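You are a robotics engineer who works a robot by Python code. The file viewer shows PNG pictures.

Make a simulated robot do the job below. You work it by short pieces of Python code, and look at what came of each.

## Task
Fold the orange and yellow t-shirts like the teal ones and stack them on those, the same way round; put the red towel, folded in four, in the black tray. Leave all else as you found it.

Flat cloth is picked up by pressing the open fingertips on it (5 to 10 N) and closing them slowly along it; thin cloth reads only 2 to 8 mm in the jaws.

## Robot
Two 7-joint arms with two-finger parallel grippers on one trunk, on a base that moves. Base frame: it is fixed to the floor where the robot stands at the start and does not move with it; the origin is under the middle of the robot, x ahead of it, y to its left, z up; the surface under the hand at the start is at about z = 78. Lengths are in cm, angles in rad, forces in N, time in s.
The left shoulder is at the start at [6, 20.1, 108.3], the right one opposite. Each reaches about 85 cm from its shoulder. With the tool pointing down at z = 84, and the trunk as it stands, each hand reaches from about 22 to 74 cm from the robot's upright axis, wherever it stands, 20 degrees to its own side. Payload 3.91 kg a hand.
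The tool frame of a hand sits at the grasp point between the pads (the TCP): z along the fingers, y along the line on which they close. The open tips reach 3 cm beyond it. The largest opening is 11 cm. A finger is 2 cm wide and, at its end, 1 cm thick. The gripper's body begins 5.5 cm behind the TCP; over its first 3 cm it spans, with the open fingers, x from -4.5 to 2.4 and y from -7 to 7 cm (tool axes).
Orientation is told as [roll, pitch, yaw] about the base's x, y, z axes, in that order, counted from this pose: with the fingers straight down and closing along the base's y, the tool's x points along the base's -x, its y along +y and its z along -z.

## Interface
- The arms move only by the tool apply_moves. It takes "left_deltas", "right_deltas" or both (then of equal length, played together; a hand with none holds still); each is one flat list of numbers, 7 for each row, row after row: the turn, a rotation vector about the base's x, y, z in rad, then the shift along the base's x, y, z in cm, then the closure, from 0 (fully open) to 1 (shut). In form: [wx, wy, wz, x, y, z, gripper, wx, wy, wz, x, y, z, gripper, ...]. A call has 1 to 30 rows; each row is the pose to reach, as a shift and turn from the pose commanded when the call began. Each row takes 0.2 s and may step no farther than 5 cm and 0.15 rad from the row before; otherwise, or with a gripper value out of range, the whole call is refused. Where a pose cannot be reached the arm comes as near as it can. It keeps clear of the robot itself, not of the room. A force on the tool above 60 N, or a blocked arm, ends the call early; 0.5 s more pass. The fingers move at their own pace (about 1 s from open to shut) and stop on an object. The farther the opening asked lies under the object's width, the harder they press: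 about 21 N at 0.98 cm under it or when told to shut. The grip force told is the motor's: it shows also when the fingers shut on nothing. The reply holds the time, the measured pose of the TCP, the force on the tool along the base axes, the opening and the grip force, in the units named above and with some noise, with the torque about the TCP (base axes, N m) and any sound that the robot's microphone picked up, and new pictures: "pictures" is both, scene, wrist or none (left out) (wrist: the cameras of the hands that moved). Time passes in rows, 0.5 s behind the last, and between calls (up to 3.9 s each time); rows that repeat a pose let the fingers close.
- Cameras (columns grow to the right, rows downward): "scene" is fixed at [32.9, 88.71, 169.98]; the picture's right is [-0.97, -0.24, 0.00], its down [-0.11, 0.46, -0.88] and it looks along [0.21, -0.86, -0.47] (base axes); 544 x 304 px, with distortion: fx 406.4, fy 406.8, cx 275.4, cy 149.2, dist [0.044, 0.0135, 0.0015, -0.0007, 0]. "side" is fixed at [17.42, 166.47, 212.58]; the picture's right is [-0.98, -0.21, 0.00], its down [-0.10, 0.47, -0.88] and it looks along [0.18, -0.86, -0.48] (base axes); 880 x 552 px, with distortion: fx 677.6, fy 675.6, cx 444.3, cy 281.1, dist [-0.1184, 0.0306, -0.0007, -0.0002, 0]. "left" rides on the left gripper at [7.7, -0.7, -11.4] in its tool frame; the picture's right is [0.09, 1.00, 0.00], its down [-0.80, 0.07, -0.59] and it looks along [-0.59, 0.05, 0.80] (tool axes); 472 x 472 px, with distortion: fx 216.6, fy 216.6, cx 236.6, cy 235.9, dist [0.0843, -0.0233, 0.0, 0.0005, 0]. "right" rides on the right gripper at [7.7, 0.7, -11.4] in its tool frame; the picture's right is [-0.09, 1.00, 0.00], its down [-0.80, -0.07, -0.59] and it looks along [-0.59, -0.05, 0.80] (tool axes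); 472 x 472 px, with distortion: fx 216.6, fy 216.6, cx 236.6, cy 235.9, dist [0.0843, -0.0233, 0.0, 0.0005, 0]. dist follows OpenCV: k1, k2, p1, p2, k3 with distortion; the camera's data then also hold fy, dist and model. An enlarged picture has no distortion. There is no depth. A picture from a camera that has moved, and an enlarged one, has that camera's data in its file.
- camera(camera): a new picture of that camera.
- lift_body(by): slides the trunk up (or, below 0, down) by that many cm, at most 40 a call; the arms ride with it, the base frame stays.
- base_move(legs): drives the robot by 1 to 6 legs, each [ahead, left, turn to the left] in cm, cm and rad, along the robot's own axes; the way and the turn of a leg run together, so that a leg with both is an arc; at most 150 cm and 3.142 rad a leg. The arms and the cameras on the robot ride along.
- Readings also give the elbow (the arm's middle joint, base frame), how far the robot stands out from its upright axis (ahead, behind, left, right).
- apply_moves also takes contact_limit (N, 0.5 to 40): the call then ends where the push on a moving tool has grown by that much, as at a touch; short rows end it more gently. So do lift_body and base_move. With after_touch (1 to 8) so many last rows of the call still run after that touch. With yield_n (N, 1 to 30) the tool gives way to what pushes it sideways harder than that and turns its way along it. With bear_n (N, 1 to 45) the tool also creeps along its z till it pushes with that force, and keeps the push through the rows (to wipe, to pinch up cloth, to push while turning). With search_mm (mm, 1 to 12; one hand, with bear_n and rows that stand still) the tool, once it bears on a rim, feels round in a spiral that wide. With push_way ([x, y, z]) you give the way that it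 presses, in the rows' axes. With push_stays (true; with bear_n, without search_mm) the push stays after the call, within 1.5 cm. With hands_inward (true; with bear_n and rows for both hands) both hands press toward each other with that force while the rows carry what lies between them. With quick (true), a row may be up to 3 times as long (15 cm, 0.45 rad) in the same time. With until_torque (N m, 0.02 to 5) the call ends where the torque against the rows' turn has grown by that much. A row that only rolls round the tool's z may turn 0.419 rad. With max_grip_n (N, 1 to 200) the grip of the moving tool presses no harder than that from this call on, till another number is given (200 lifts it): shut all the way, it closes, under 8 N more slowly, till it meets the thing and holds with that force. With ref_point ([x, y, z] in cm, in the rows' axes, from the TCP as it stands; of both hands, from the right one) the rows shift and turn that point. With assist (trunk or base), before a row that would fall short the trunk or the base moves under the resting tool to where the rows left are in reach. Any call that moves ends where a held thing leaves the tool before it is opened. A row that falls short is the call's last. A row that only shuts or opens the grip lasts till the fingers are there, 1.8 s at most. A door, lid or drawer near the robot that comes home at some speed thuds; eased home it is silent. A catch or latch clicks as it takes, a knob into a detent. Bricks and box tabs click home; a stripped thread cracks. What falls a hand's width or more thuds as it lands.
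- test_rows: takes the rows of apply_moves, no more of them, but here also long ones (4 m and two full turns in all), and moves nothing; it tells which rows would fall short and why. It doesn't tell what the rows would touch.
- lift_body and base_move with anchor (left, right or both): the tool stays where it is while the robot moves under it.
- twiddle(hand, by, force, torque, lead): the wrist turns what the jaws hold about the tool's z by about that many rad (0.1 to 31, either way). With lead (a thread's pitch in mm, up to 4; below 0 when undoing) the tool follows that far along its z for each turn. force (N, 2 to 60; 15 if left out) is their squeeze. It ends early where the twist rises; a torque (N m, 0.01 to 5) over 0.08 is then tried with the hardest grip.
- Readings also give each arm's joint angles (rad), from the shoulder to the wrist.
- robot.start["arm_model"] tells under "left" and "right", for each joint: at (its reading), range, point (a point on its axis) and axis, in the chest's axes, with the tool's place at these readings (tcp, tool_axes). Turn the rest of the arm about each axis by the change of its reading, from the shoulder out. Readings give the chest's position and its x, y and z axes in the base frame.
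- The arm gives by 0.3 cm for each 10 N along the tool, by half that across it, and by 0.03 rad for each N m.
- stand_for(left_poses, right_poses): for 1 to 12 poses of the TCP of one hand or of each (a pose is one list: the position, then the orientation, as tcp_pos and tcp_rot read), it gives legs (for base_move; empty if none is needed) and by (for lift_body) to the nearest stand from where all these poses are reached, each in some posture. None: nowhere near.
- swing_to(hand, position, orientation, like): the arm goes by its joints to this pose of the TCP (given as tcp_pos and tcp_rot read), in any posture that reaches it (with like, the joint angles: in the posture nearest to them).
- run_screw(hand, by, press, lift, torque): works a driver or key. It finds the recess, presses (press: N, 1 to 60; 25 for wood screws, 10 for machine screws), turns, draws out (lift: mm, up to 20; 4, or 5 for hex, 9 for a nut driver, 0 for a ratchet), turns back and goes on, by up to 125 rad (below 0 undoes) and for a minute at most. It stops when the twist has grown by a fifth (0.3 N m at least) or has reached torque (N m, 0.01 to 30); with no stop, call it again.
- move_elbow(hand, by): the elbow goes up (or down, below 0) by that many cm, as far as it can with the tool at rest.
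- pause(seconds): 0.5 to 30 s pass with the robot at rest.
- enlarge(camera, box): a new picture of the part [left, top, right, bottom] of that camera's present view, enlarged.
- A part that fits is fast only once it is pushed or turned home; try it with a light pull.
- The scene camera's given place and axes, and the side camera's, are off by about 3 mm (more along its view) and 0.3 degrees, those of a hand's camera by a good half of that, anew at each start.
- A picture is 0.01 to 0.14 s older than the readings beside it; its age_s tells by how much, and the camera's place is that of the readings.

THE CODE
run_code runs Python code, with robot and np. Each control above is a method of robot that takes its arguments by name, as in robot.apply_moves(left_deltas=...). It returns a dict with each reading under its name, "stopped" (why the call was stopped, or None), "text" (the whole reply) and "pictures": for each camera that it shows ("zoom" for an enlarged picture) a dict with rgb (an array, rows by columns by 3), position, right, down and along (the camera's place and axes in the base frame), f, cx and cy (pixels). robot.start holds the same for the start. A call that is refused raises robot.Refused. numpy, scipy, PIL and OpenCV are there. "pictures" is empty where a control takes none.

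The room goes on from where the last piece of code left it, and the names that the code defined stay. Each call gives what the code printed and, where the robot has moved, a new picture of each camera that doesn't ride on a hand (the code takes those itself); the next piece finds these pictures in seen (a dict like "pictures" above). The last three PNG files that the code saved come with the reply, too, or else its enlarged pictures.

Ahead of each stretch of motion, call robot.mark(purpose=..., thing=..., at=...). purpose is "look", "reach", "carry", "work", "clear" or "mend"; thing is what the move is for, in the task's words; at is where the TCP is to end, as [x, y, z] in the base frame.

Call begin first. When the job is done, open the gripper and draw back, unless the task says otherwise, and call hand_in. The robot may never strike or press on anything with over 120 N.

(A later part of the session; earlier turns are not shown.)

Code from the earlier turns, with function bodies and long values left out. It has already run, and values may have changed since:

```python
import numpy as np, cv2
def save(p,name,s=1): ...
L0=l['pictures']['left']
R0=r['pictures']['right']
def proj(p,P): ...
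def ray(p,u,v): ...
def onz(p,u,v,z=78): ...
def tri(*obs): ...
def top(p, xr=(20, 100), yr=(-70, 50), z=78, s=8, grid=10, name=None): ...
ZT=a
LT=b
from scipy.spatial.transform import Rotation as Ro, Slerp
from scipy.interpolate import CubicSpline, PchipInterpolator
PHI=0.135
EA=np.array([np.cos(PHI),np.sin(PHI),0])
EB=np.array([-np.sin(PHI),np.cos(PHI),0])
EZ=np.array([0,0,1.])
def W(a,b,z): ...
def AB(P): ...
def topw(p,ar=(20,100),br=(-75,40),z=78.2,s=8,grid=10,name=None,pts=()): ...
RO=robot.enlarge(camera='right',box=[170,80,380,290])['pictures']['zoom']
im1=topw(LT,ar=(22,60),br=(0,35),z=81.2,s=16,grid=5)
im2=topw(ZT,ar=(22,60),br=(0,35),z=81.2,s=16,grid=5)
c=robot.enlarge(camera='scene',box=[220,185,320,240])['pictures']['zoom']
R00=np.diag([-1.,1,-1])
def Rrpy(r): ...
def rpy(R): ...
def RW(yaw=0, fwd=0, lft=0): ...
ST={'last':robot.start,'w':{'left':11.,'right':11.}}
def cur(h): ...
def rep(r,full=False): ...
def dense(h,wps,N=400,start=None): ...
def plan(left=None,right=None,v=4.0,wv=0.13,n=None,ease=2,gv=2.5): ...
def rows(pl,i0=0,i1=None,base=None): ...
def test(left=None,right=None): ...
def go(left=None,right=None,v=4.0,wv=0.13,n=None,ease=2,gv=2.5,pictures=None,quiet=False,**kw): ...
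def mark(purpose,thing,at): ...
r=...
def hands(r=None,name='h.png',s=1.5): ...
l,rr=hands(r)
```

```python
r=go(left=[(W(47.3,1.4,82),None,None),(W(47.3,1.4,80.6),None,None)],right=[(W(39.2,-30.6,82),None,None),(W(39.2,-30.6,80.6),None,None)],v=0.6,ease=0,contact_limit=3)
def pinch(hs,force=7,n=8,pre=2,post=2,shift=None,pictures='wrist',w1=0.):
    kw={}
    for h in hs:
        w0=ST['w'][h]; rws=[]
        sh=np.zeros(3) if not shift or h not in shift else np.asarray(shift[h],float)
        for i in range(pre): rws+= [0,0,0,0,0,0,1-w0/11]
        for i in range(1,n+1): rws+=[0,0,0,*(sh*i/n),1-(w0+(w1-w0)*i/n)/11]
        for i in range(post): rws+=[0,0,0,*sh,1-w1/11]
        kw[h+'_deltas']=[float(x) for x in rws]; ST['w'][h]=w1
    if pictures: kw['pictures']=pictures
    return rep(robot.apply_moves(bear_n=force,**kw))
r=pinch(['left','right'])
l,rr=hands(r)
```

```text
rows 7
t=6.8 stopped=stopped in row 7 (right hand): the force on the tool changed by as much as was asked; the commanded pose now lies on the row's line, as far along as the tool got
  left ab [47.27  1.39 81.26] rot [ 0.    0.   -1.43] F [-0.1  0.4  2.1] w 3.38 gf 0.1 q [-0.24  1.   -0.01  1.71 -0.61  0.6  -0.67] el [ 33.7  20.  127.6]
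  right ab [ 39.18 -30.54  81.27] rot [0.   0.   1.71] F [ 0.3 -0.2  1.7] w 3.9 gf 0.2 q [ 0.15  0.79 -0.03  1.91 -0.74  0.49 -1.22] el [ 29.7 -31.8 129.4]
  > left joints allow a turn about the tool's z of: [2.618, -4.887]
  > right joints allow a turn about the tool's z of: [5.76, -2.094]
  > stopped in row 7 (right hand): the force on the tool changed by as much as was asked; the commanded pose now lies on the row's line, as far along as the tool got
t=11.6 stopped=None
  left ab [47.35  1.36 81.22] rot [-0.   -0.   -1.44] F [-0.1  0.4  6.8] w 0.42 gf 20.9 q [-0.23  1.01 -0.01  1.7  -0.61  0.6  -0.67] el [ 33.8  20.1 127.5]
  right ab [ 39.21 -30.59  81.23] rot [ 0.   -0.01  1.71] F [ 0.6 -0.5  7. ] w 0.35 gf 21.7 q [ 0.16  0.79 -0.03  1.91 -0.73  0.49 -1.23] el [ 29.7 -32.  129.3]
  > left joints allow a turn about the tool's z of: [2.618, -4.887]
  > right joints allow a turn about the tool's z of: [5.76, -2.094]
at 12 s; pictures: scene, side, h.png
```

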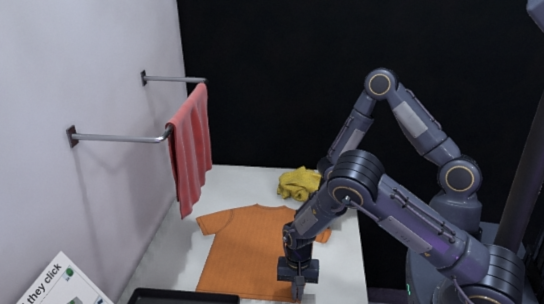

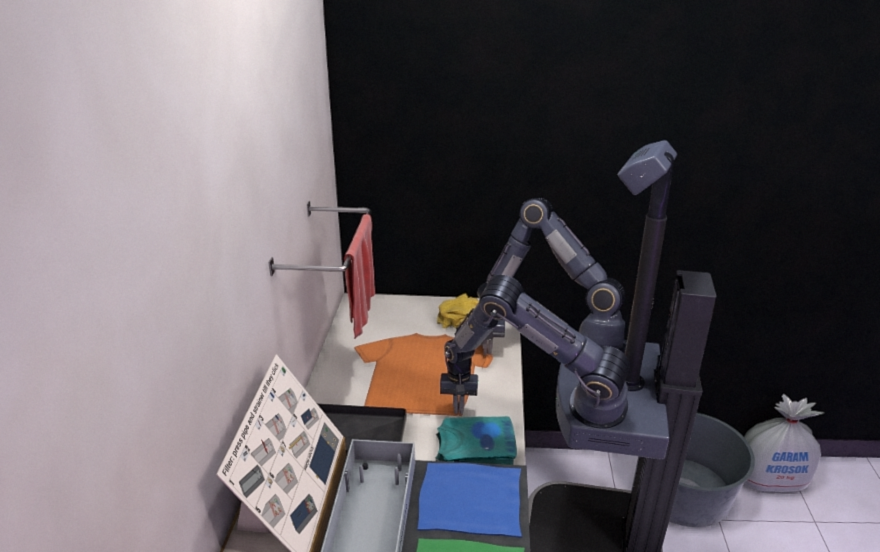

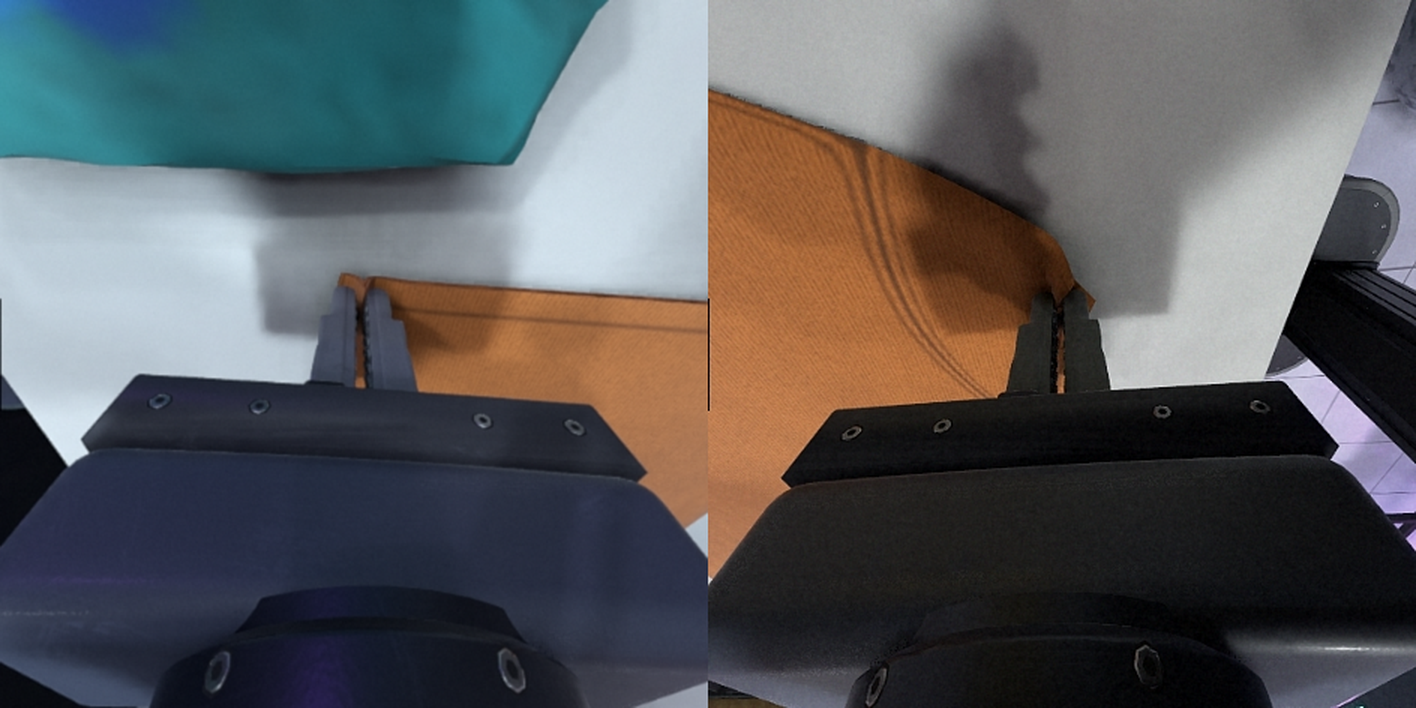

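```python
mark('work','orange t-shirt',W(34.3,1.2,82))
r=go(left=[(W(46,1.4,82.1),None,None),(W(34.3,1.3,82.1),None,None)],right=[(W(37.9,-30.6,82.1),None,None),(W(26.4,-30.7,82.1),None,None)],v=2.0,pictures='wrist')
l,rr=hands(r)
def sidetop(name='t.png',ar=(22,92),br=(-72,28),z=78.2,s=11,box=[290,280,540,470]):
    p=robot.enlarge(camera='side',box=box)['pictures']['zoom']; topw(p,ar=ar,br=br,z=z,s=s,grid=5,name=name); return p
p=sidetop()
```

```text
rows 9
t=13.8 stopped=None
  left ab [34.18  1.29 81.79] rot [-0.   -0.   -1.44] F [ 0.1 -0.1 -0.1] w 0.42 gf 21.2 q [-0.53  0.92 -0.16  2.13 -0.67  0.3  -0.35] el [ 29.2  14.3 132.1]
  right ab [ 26.37 -30.72  81.89] rot [ 0.   -0.01  1.71] F [ 0.8  0.1 -0.7] w 0.35 gf 21.0 q [ 0.03  0.65 -0.35  2.33 -0.97  0.15 -1.05] el [ 26.5 -29.9 133.3]
  > left joints allow a turn about the tool's z of: [3.142, -5.061]
  > right joints allow a turn about the tool's z of: [6.283, -2.269]
at 14 s; pictures: scene, side, h.png, t.png
```

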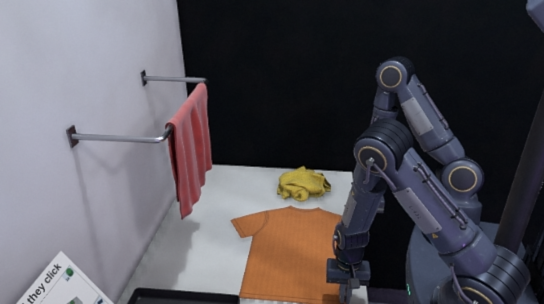

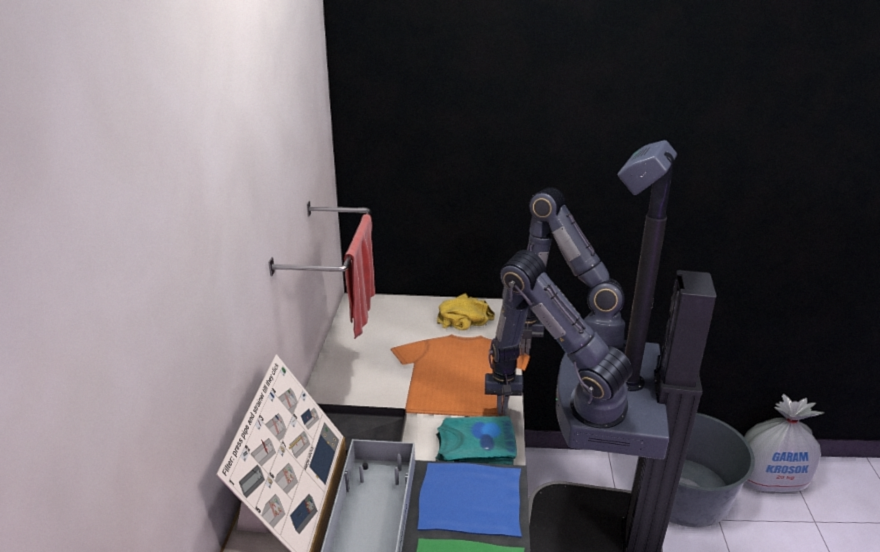

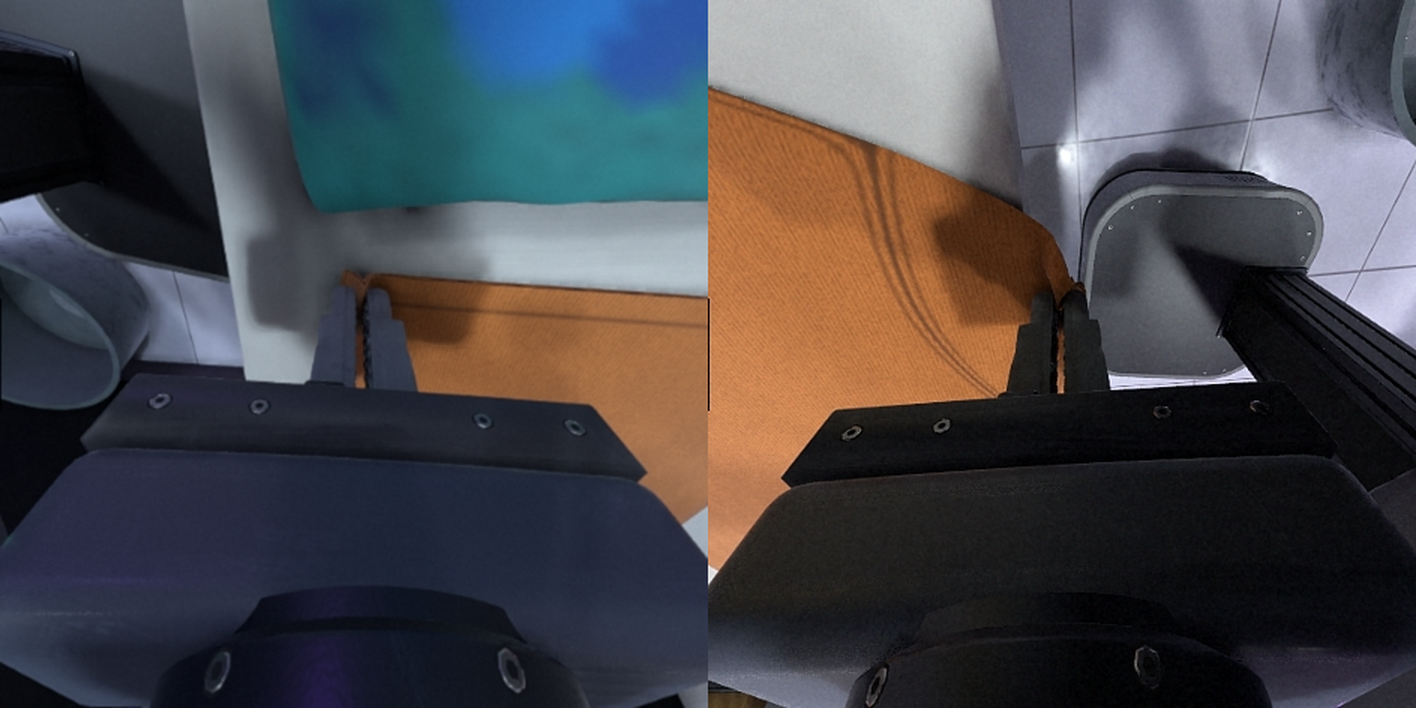

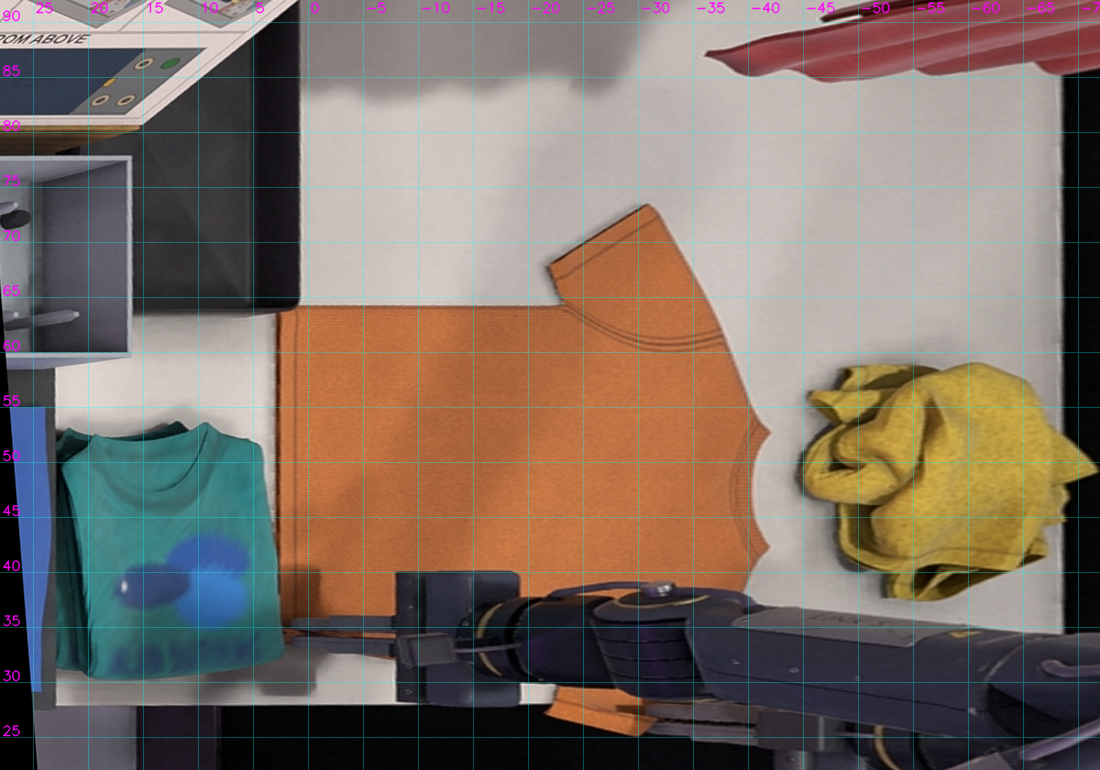

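```python
def T(a,b,z,R,w=None): return (W(a,b,z)-3*R[:,2],R,w)
def arc(a0,a1,b,h,z0,z1,yaw,f0,f1,n=8,b1=None):
    out=[]
    for i in range(1,n+1):
        th=np.pi*i/n; s=(1-np.cos(th))/2; base=z0+(z1-z0)*s
        out.append(T(a0+(a1-a0)*s,b if b1 is None else b+(b1-b)*s,base+h*np.sin(th),RW(yaw,f0+(f1-f0)*i/n)))
    return out
Lw=arc(34.2,40.9,1.3,2.4,79.0,79.5,-90,0,-35); Rw=arc(26.4,48.6,-30.7,8.3,79.0,79.5,90,0,-35)
test(left=Lw,right=Rw)
mark('work','orange t-shirt',Rw[-1][0])
r=go(left=Lw,right=Rw,v=2.2,pictures='wrist')
l,rr=hands(r)
p=robot.enlarge(camera='scene',box=[200,170,400,304])['pictures']['zoom']; save(p,'s.png',1.5)
p=sidetop()
```

```text
every row is in reach
rows 17
t=17.6 stopped=None
  left ab [42.6   1.4  81.99] rot [-0.61 -0.   -1.44] F [-0.2  0.2 -0.2] w 0.4 gf 21.2 q [-0.03  1.17  0.2   1.41 -0.31  1.24 -0.96] el [ 37.1  23.8 121. ]
  right ab [ 50.35 -30.71  81.91] rot [0.61 0.   1.71] F [ 1.  -0.1  0. ] w 0.34 gf 20.5 q [ 0.1   1.33  0.04  0.79 -0.45  1.65 -1.56] el [ 38.7 -25.9 114.7]
  > left joints allow a turn about the tool's z of: [2.443, -4.887]
  > right joints allow a turn about the tool's z of: [4.887, -1.571]
at 19 s; pictures: scene, side, h.png, s.png, t.png
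```

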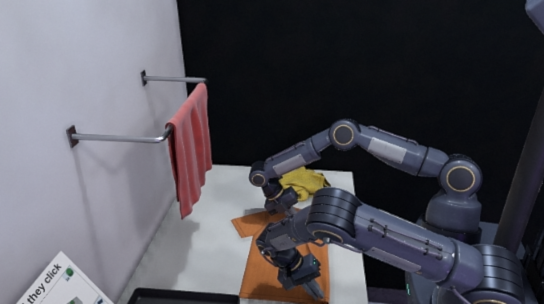

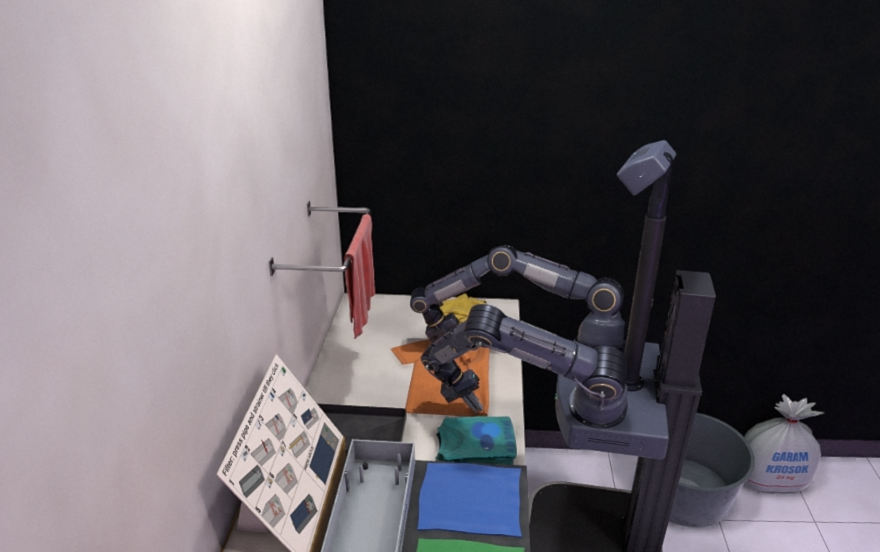

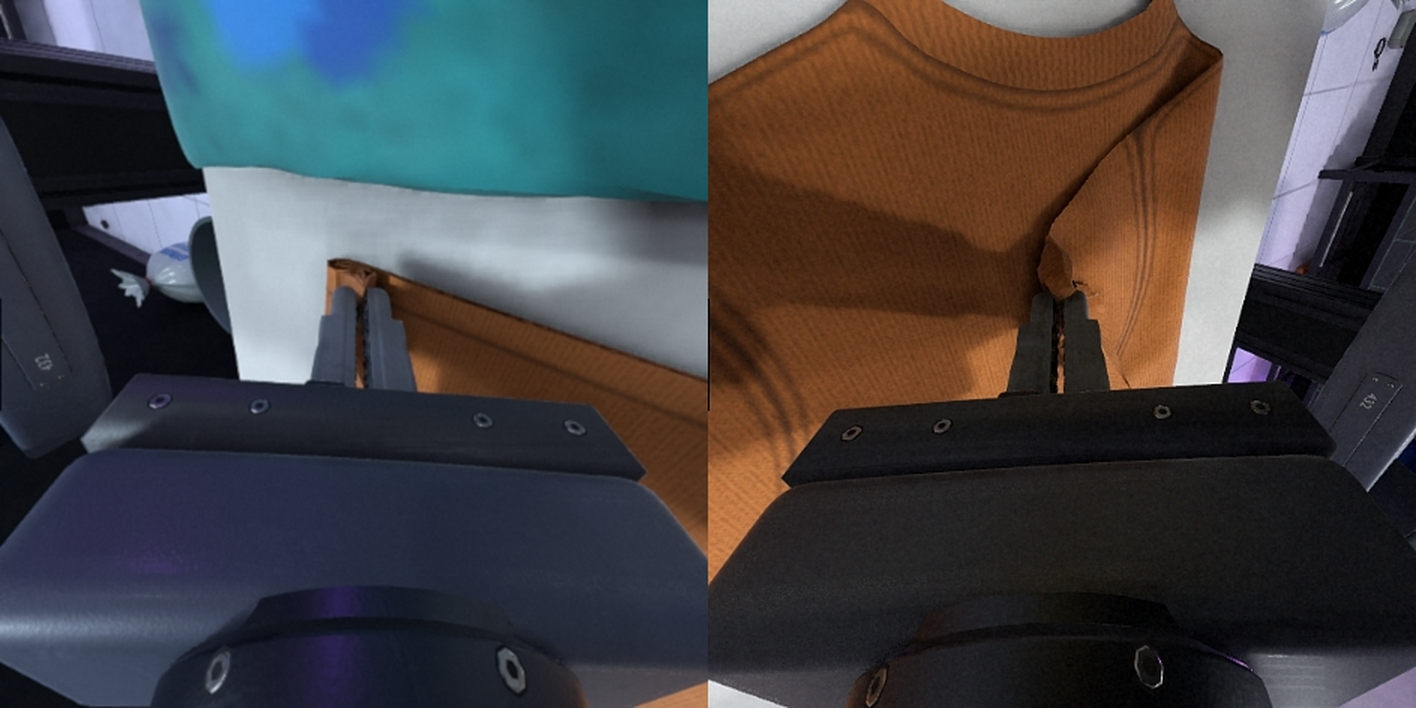

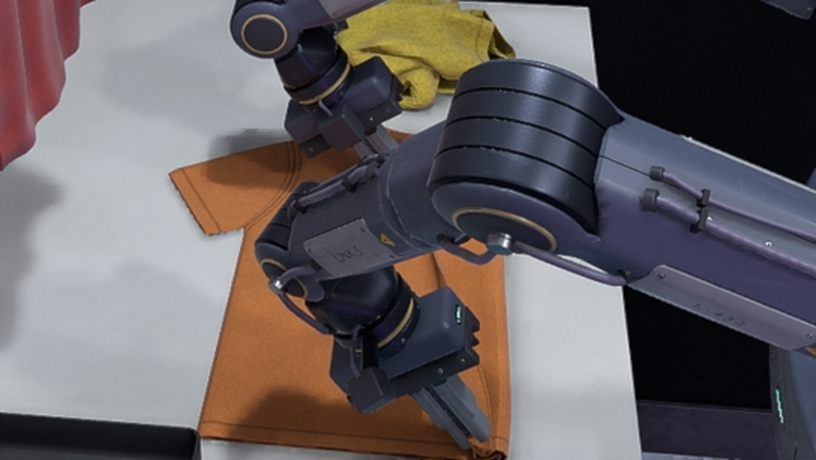

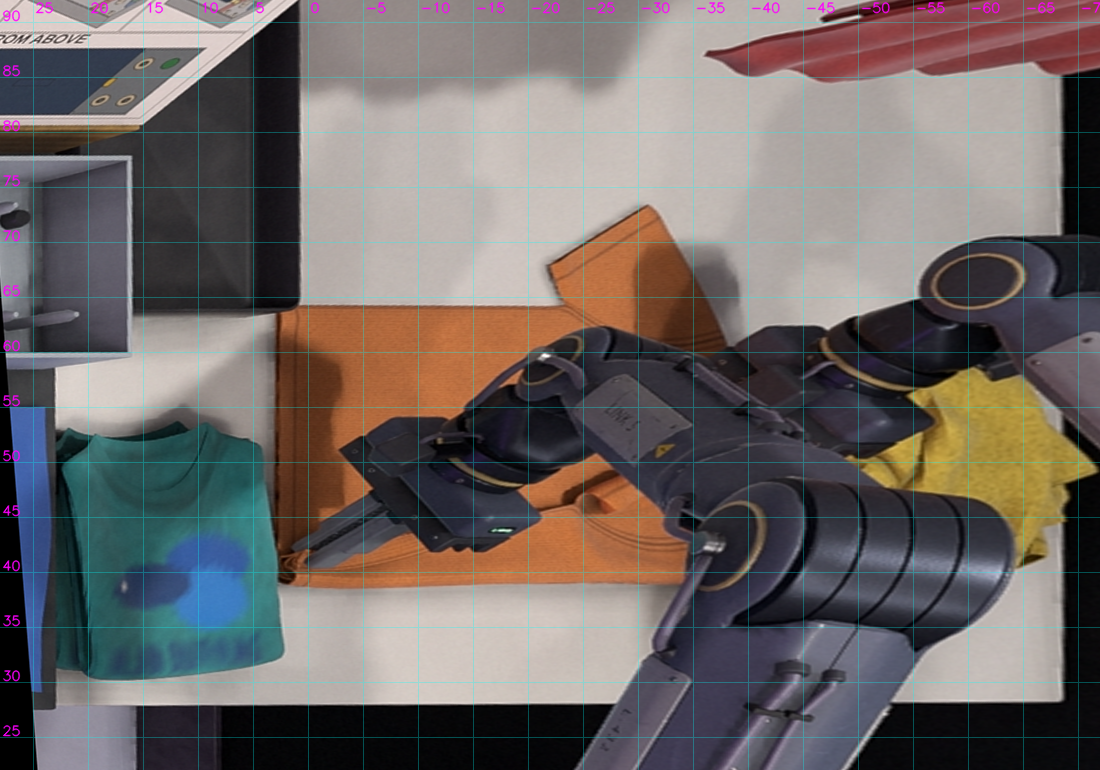

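```python
Lw=[T(41.2,1.3,80.0,RW(-90,-35),2.2),T(45.5,1.3,80.6,RW(-90,-30),2.6),T(52,1.3,84,RW(-90,-12),3.4)]
Rw=[T(48.9,-30.7,80.0,RW(90,-35),2.2),T(53,-30.7,80.6,RW(90,-26),2.6),T(59,-30,84,RW(90,-8),4.0)]
test(left=Lw,right=Rw)
mark('clear','orange t-shirt',Rw[-1][0])
r=go(left=Lw,right=Rw,v=2.0,gv=0.6,ease=1,pictures='wrist')
l,rr=hands(r)
p=robot.enlarge(camera='scene',box=[200,160,400,304])['pictures']['zoom']; save(p,'s.png',1.5)
p=sidetop()
for tgt in [(W(69.5,-30.6,81.1),RW(90)),(W(68.1,-27.8,81.1),RW(120)),(W(68.3,-29.5,81.1),RW(90))]:
    test(right=[(tgt[0]+4*EZ,tgt[1],None),(tgt[0],None,None)])
```

```text
every row is in reach
rows 11
t=26.1 stopped=None
  left ab [52.71  1.2  86.92] rot [-0.21  0.01 -1.44] F [-0.1  0.3 -0.2] w 3.31 gf 0.1 q [-0.12  1.04  0.15  1.32 -0.44  1.11 -0.92] el [ 35.   22.8 125.4]
  right ab [ 59.41 -30.    86.97] rot [ 0.14 -0.    1.71] F [ 0.9 -0.3 -0.6] w 3.86 gf 0.0 q [ 0.06  1.18  0.09  0.83 -0.47  1.3  -1.54] el [ 37.2 -26.3 119.8]
  > left joints allow a turn about the tool's z of: [2.443, -4.712]
  > right joints allow a turn about the tool's z of: [4.887, -1.571]
right hand would fall short: row 3, 4, 5, 6 (row 3: joint 4 at its end (1 is at the shoulder); short by 0.5 cm and 0.0 rad; no clear posture reaches the last pose from here; it does with the base 10.0 cm ahead and 0.0 to the left; it does with the tool turned by [0.07, -0.524, 0.0] rad about the base axes; with assist the robot looks for a place from which the rows are in reach)
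right hand would fall short: row 7 (row 7: joint 4 at its end (1 is at the shoulder); short by 1.5 cm and 0.0 rad; the last pose is in reach with the trunk moved by -5.0 cm; with assist the robot looks for a place from which the rows are in reach)
right hand would fall short: row 3, 4, 5 (row 3: joint 4 at its end (1 is at the shoulder); short by 1.1 cm and 0.017 rad; no clear posture reaches the last pose from here; it does with the base 10.0 cm ahead and 0.0 to the left; it does with the tool turned by [0.07, -0.524, 0.0] rad about the base axes; with assist the robot looks for a place from which the rows are in reach)
at 26 s; pictures: scene, side, h.png, s.png, t.png
```

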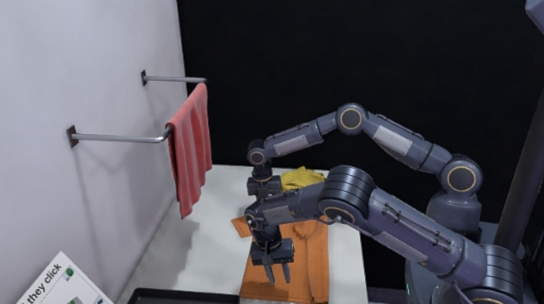

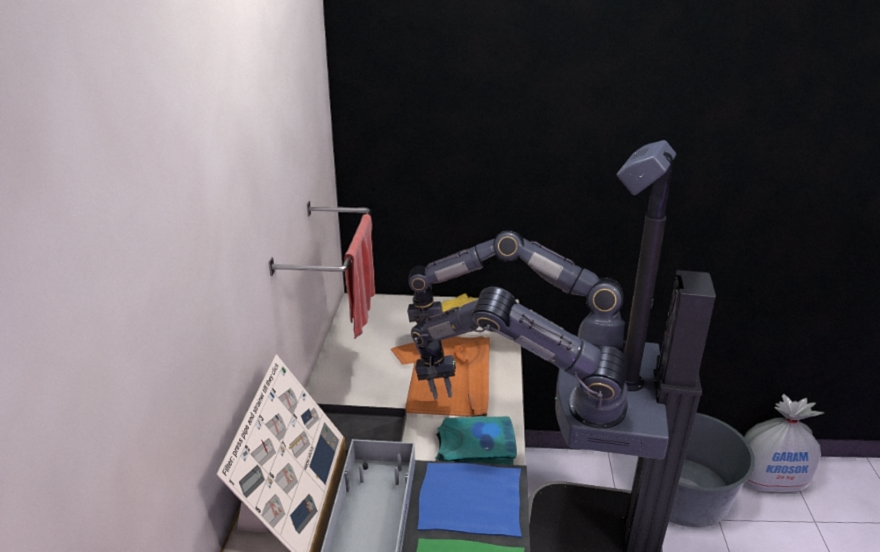

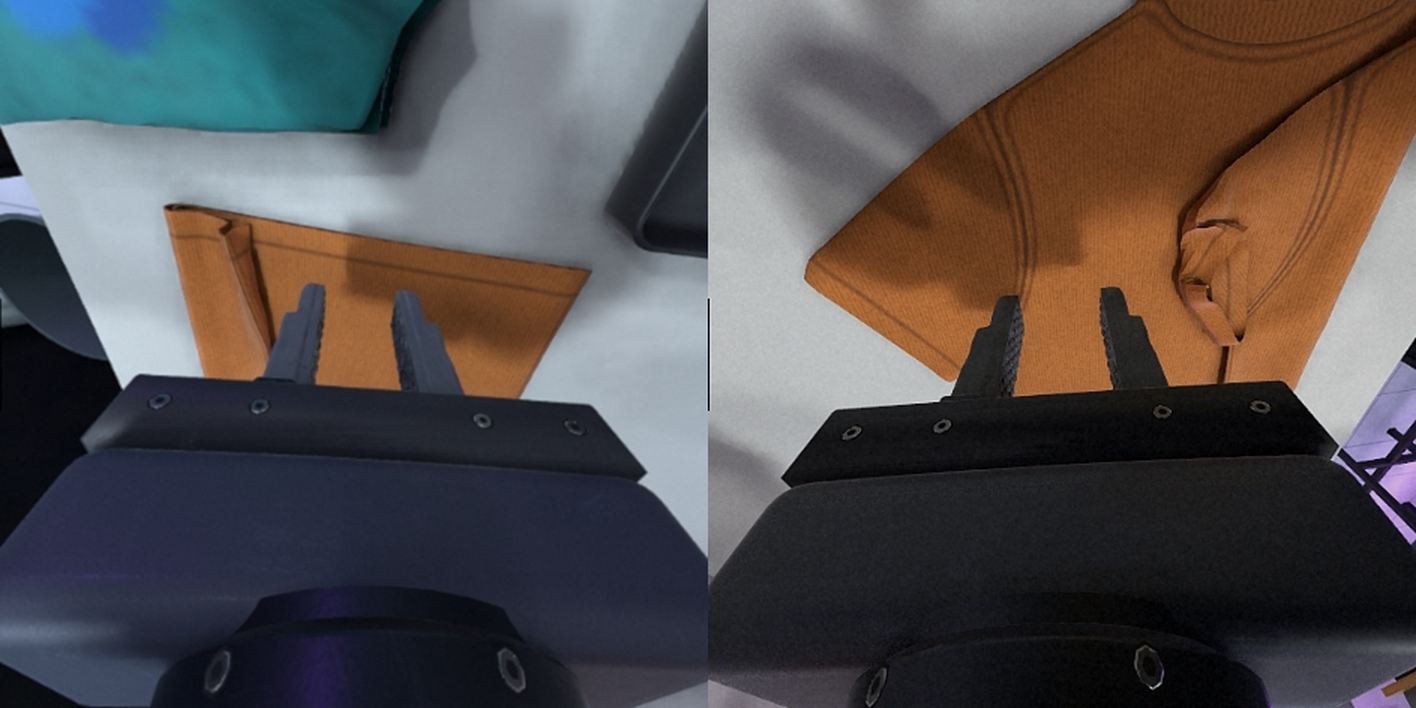

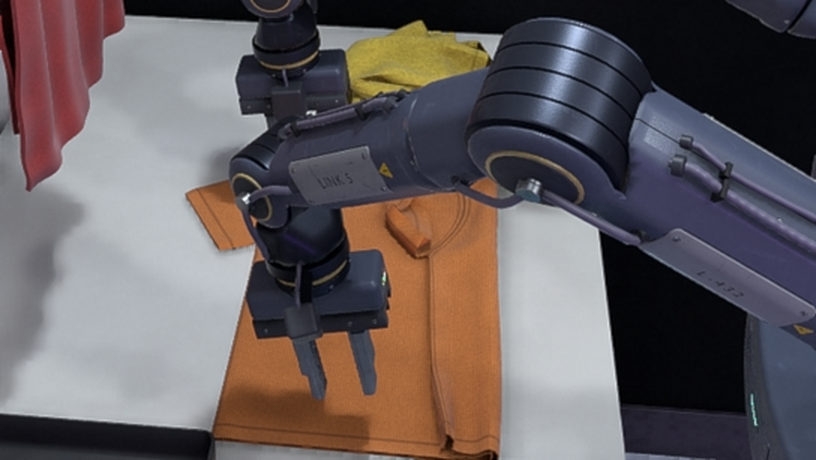

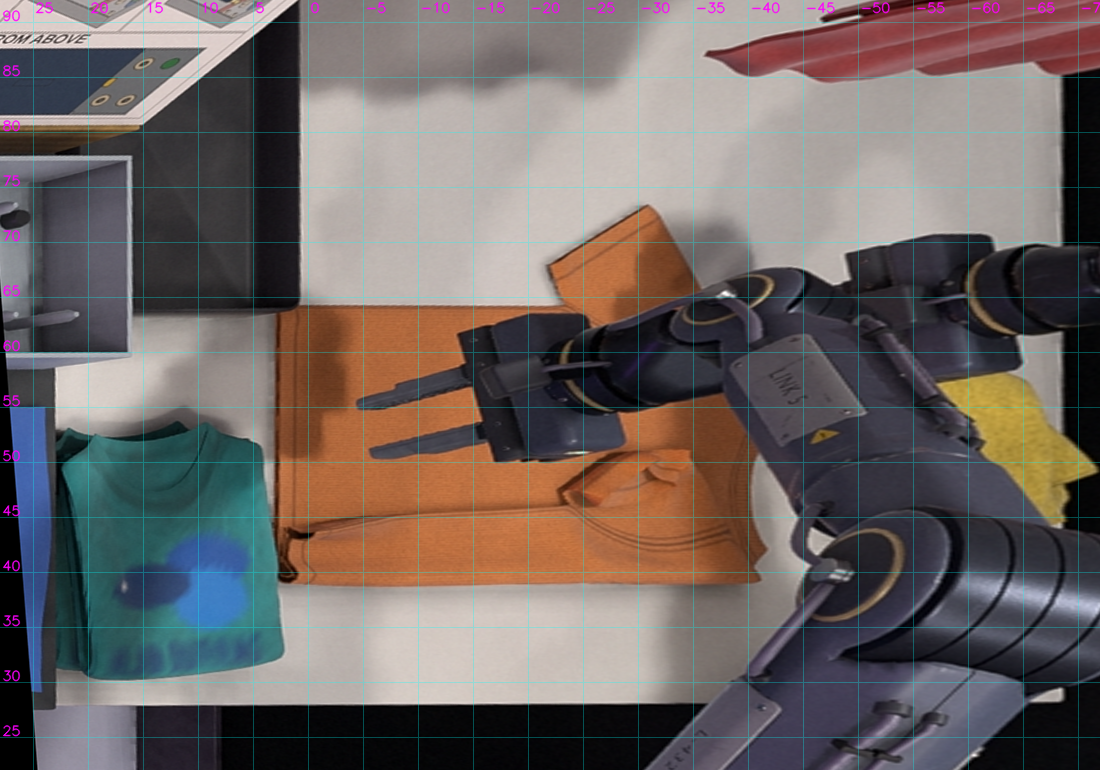

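```python
a=robot.enlarge(camera='right',box=[290,60,430,260])['pictures']['zoom']
b=robot.enlarge(camera='left',box=[90,110,230,260])['pictures']['zoom']
save(np.hstack([b['rgb'],a['rgb']]),'a.png',1.5)
c=robot.enlarge(camera='scene',box=[270,200,350,304])['pictures']['zoom']; save(c,'c.png',2)
d=robot.enlarge(camera='side',box=[430,330,520,425])['pictures']['zoom']; save(d,'d.png',1.4)
# base outline from the start pictures
for zz in (15,20,25,30): print(zz,onz(L0,460/2,100/2,zz),onz(R0,510/2,92/2,zz),onz(L0,325/2,20/2,zz),onz(L0,577/2,15/2,zz))
```

```text
15 [22.86  3.45 15.  ] [ 23.59 -12.79  15.  ] [ 13.92 -23.88  15.  ] [ 8.78 25.55 15.  ]
20 [23.11  3.58 20.  ] [ 23.88 -13.14  20.  ] [ 14.53 -22.67  20.  ] [ 9.6  24.81 20.  ]
25 [23.36  3.71 25.  ] [ 24.16 -13.49  25.  ] [ 15.14 -21.45  25.  ] [10.41 24.06 25.  ]
30 [23.62  3.85 30.  ] [ 24.44 -13.83  30.  ] [ 15.74 -20.24  30.  ] [11.22 23.32 30.  ]
at 26 s; pictures: a.png, c.png, d.png
```

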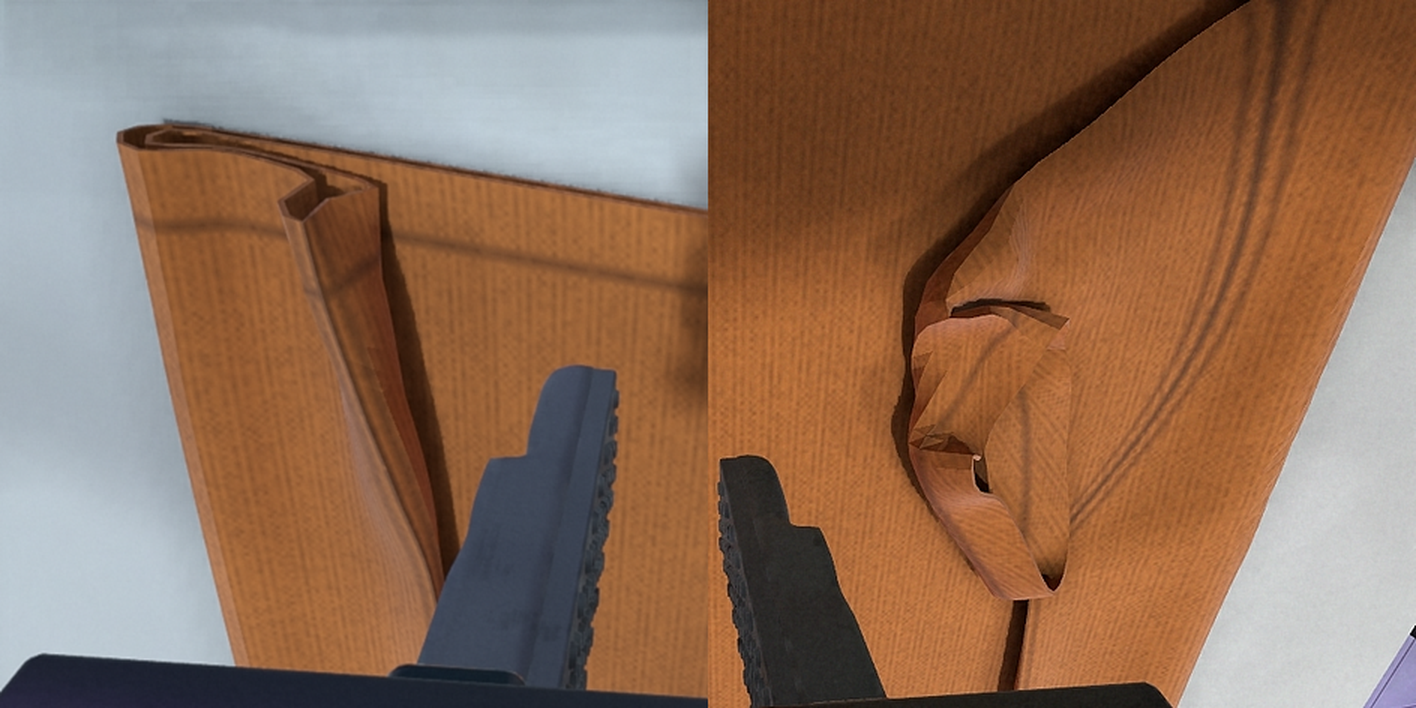

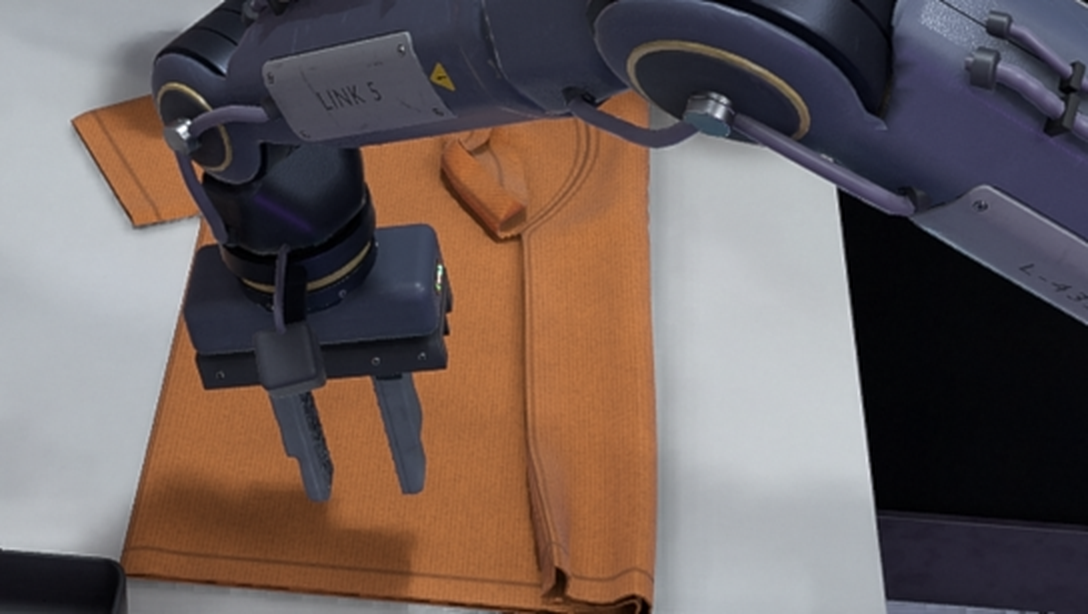

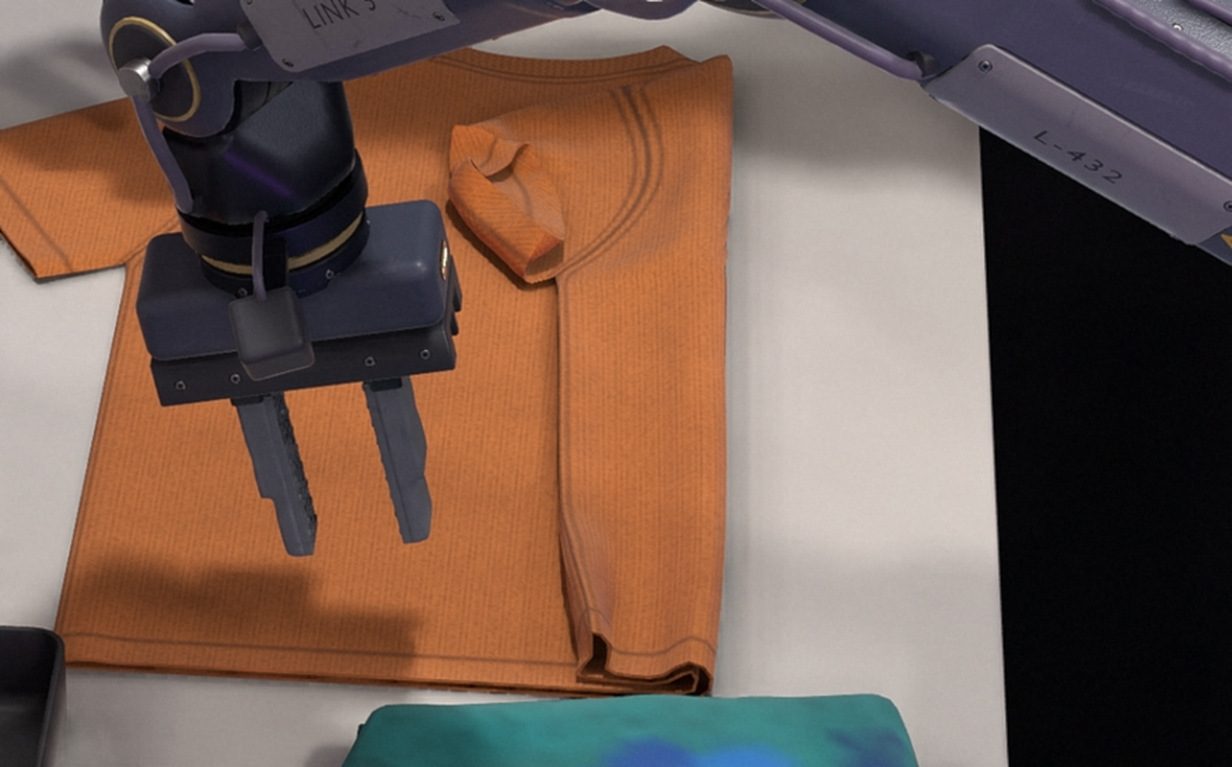

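```python
for nm,o in dict(tip=((a,1068/1.5-472,320/1.5),(d,527/1.4,145/1.4)),low=((a,1057/1.5-472,597/1.5),(d,558/1.4,238/1.4)),hem=((b,288/1.5,200/1.5),(d,594/1.4,633/1.4))).items():
    X,e=tri(*o); print(nm,AB(X),e)
save(np.hstack([topw(a,ar=(36,58),br=(-42,-18),z=79.3,s=25,grid=2),topw(d,ar=(36,58),br=(-42,-18),z=79.3,s=25,grid=2)]),'t.png')
```

```text
tip [ 47.59 -30.99  79.85] [0.1095630857666679, 0.1095630857666604]
low [ 46.08 -22.96  80.58] [0.11392374874392992, 0.1139237487439386]
hem [43.46  2.79 80.91] [0.020112139854177574, 0.02011213985417241]
at 26 s; pictures: t.png
```

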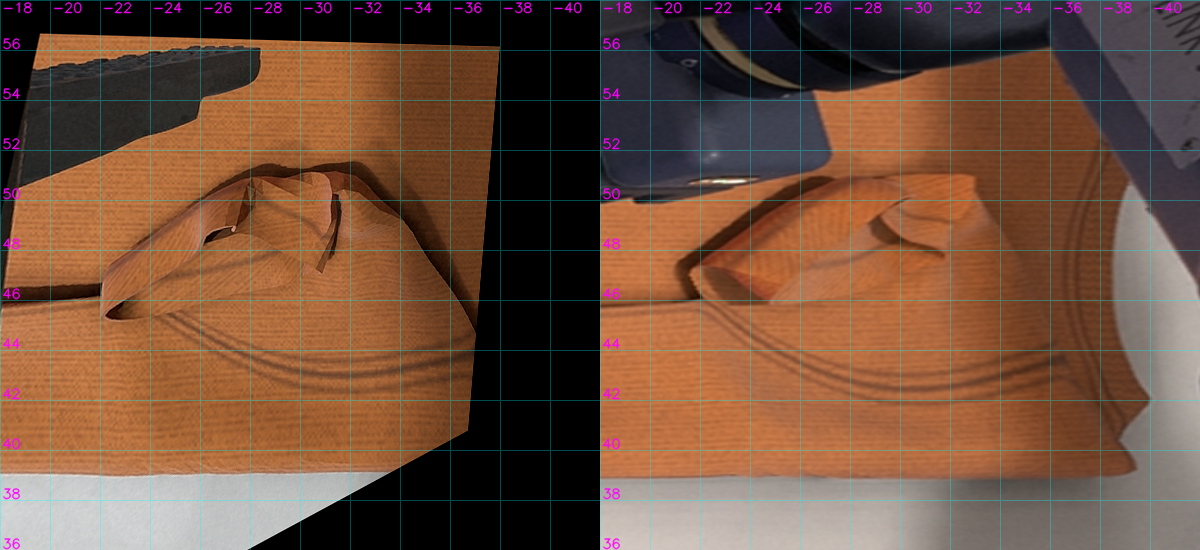

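```python
Lw=[T(44.5,0.8,83,RW(-90,0),3.4),T(43.4,0.8,80.5,RW(-90)),T(43.5,0.8,78.85,RW(-90)),T(46,0.8,78.8,RW(-90)),T(49.5,0.8,78.75,RW(-90)),T(52,1,81,RW(-90)),T(54,1,84,RW(-90))]
Rw=[T(45,-30.3,83,RW(58),4.0),T(42.9,-30.4,80.5,RW(55)),T(43.2,-30.3,79.0,RW(55)),T(49,-27.5,78.9,RW(55)),T(55.5,-24.5,78.8,RW(55)),T(58.5,-25,81,RW(62)),T(61,-27,84,RW(80))]
test(left=Lw,right=Rw)
mark('work','orange t-shirt',Rw[4][0])
r=go(left=Lw,right=Rw,v=2.0,ease=1,pictures='wrist')
l,rr=hands(r)
d=robot.enlarge(camera='side',box=[380,325,520,425])['pictures']['zoom']; save(d,'d.png',1.4)
```

```text
every row is in reach
rows 23
t=31.1 stopped=None
  left ab [53.99  1.05 86.95] rot [-0.   -0.   -1.44] F [ 0.   0.2 -0.1] w 3.31 gf 0.1 q [-0.16  0.98  0.1   1.46 -0.56  0.87 -0.82] el [ 33.6  22.3 127.7]
  right ab [ 60.99 -26.95  86.96] rot [0.01 0.   1.53] F [ 0.1 -0.7 -1. ] w 3.86 gf 0.2 q [ 0.    1.14  0.06  0.94 -0.46  1.12 -1.29] el [ 36.7 -25.  121.5]
  > left joints allow a turn about the tool's z of: [2.443, -4.887]
  > right joints allow a turn about the tool's z of: [4.712, -1.92]
at 31 s; pictures: scene, side, h.png, d.png
```

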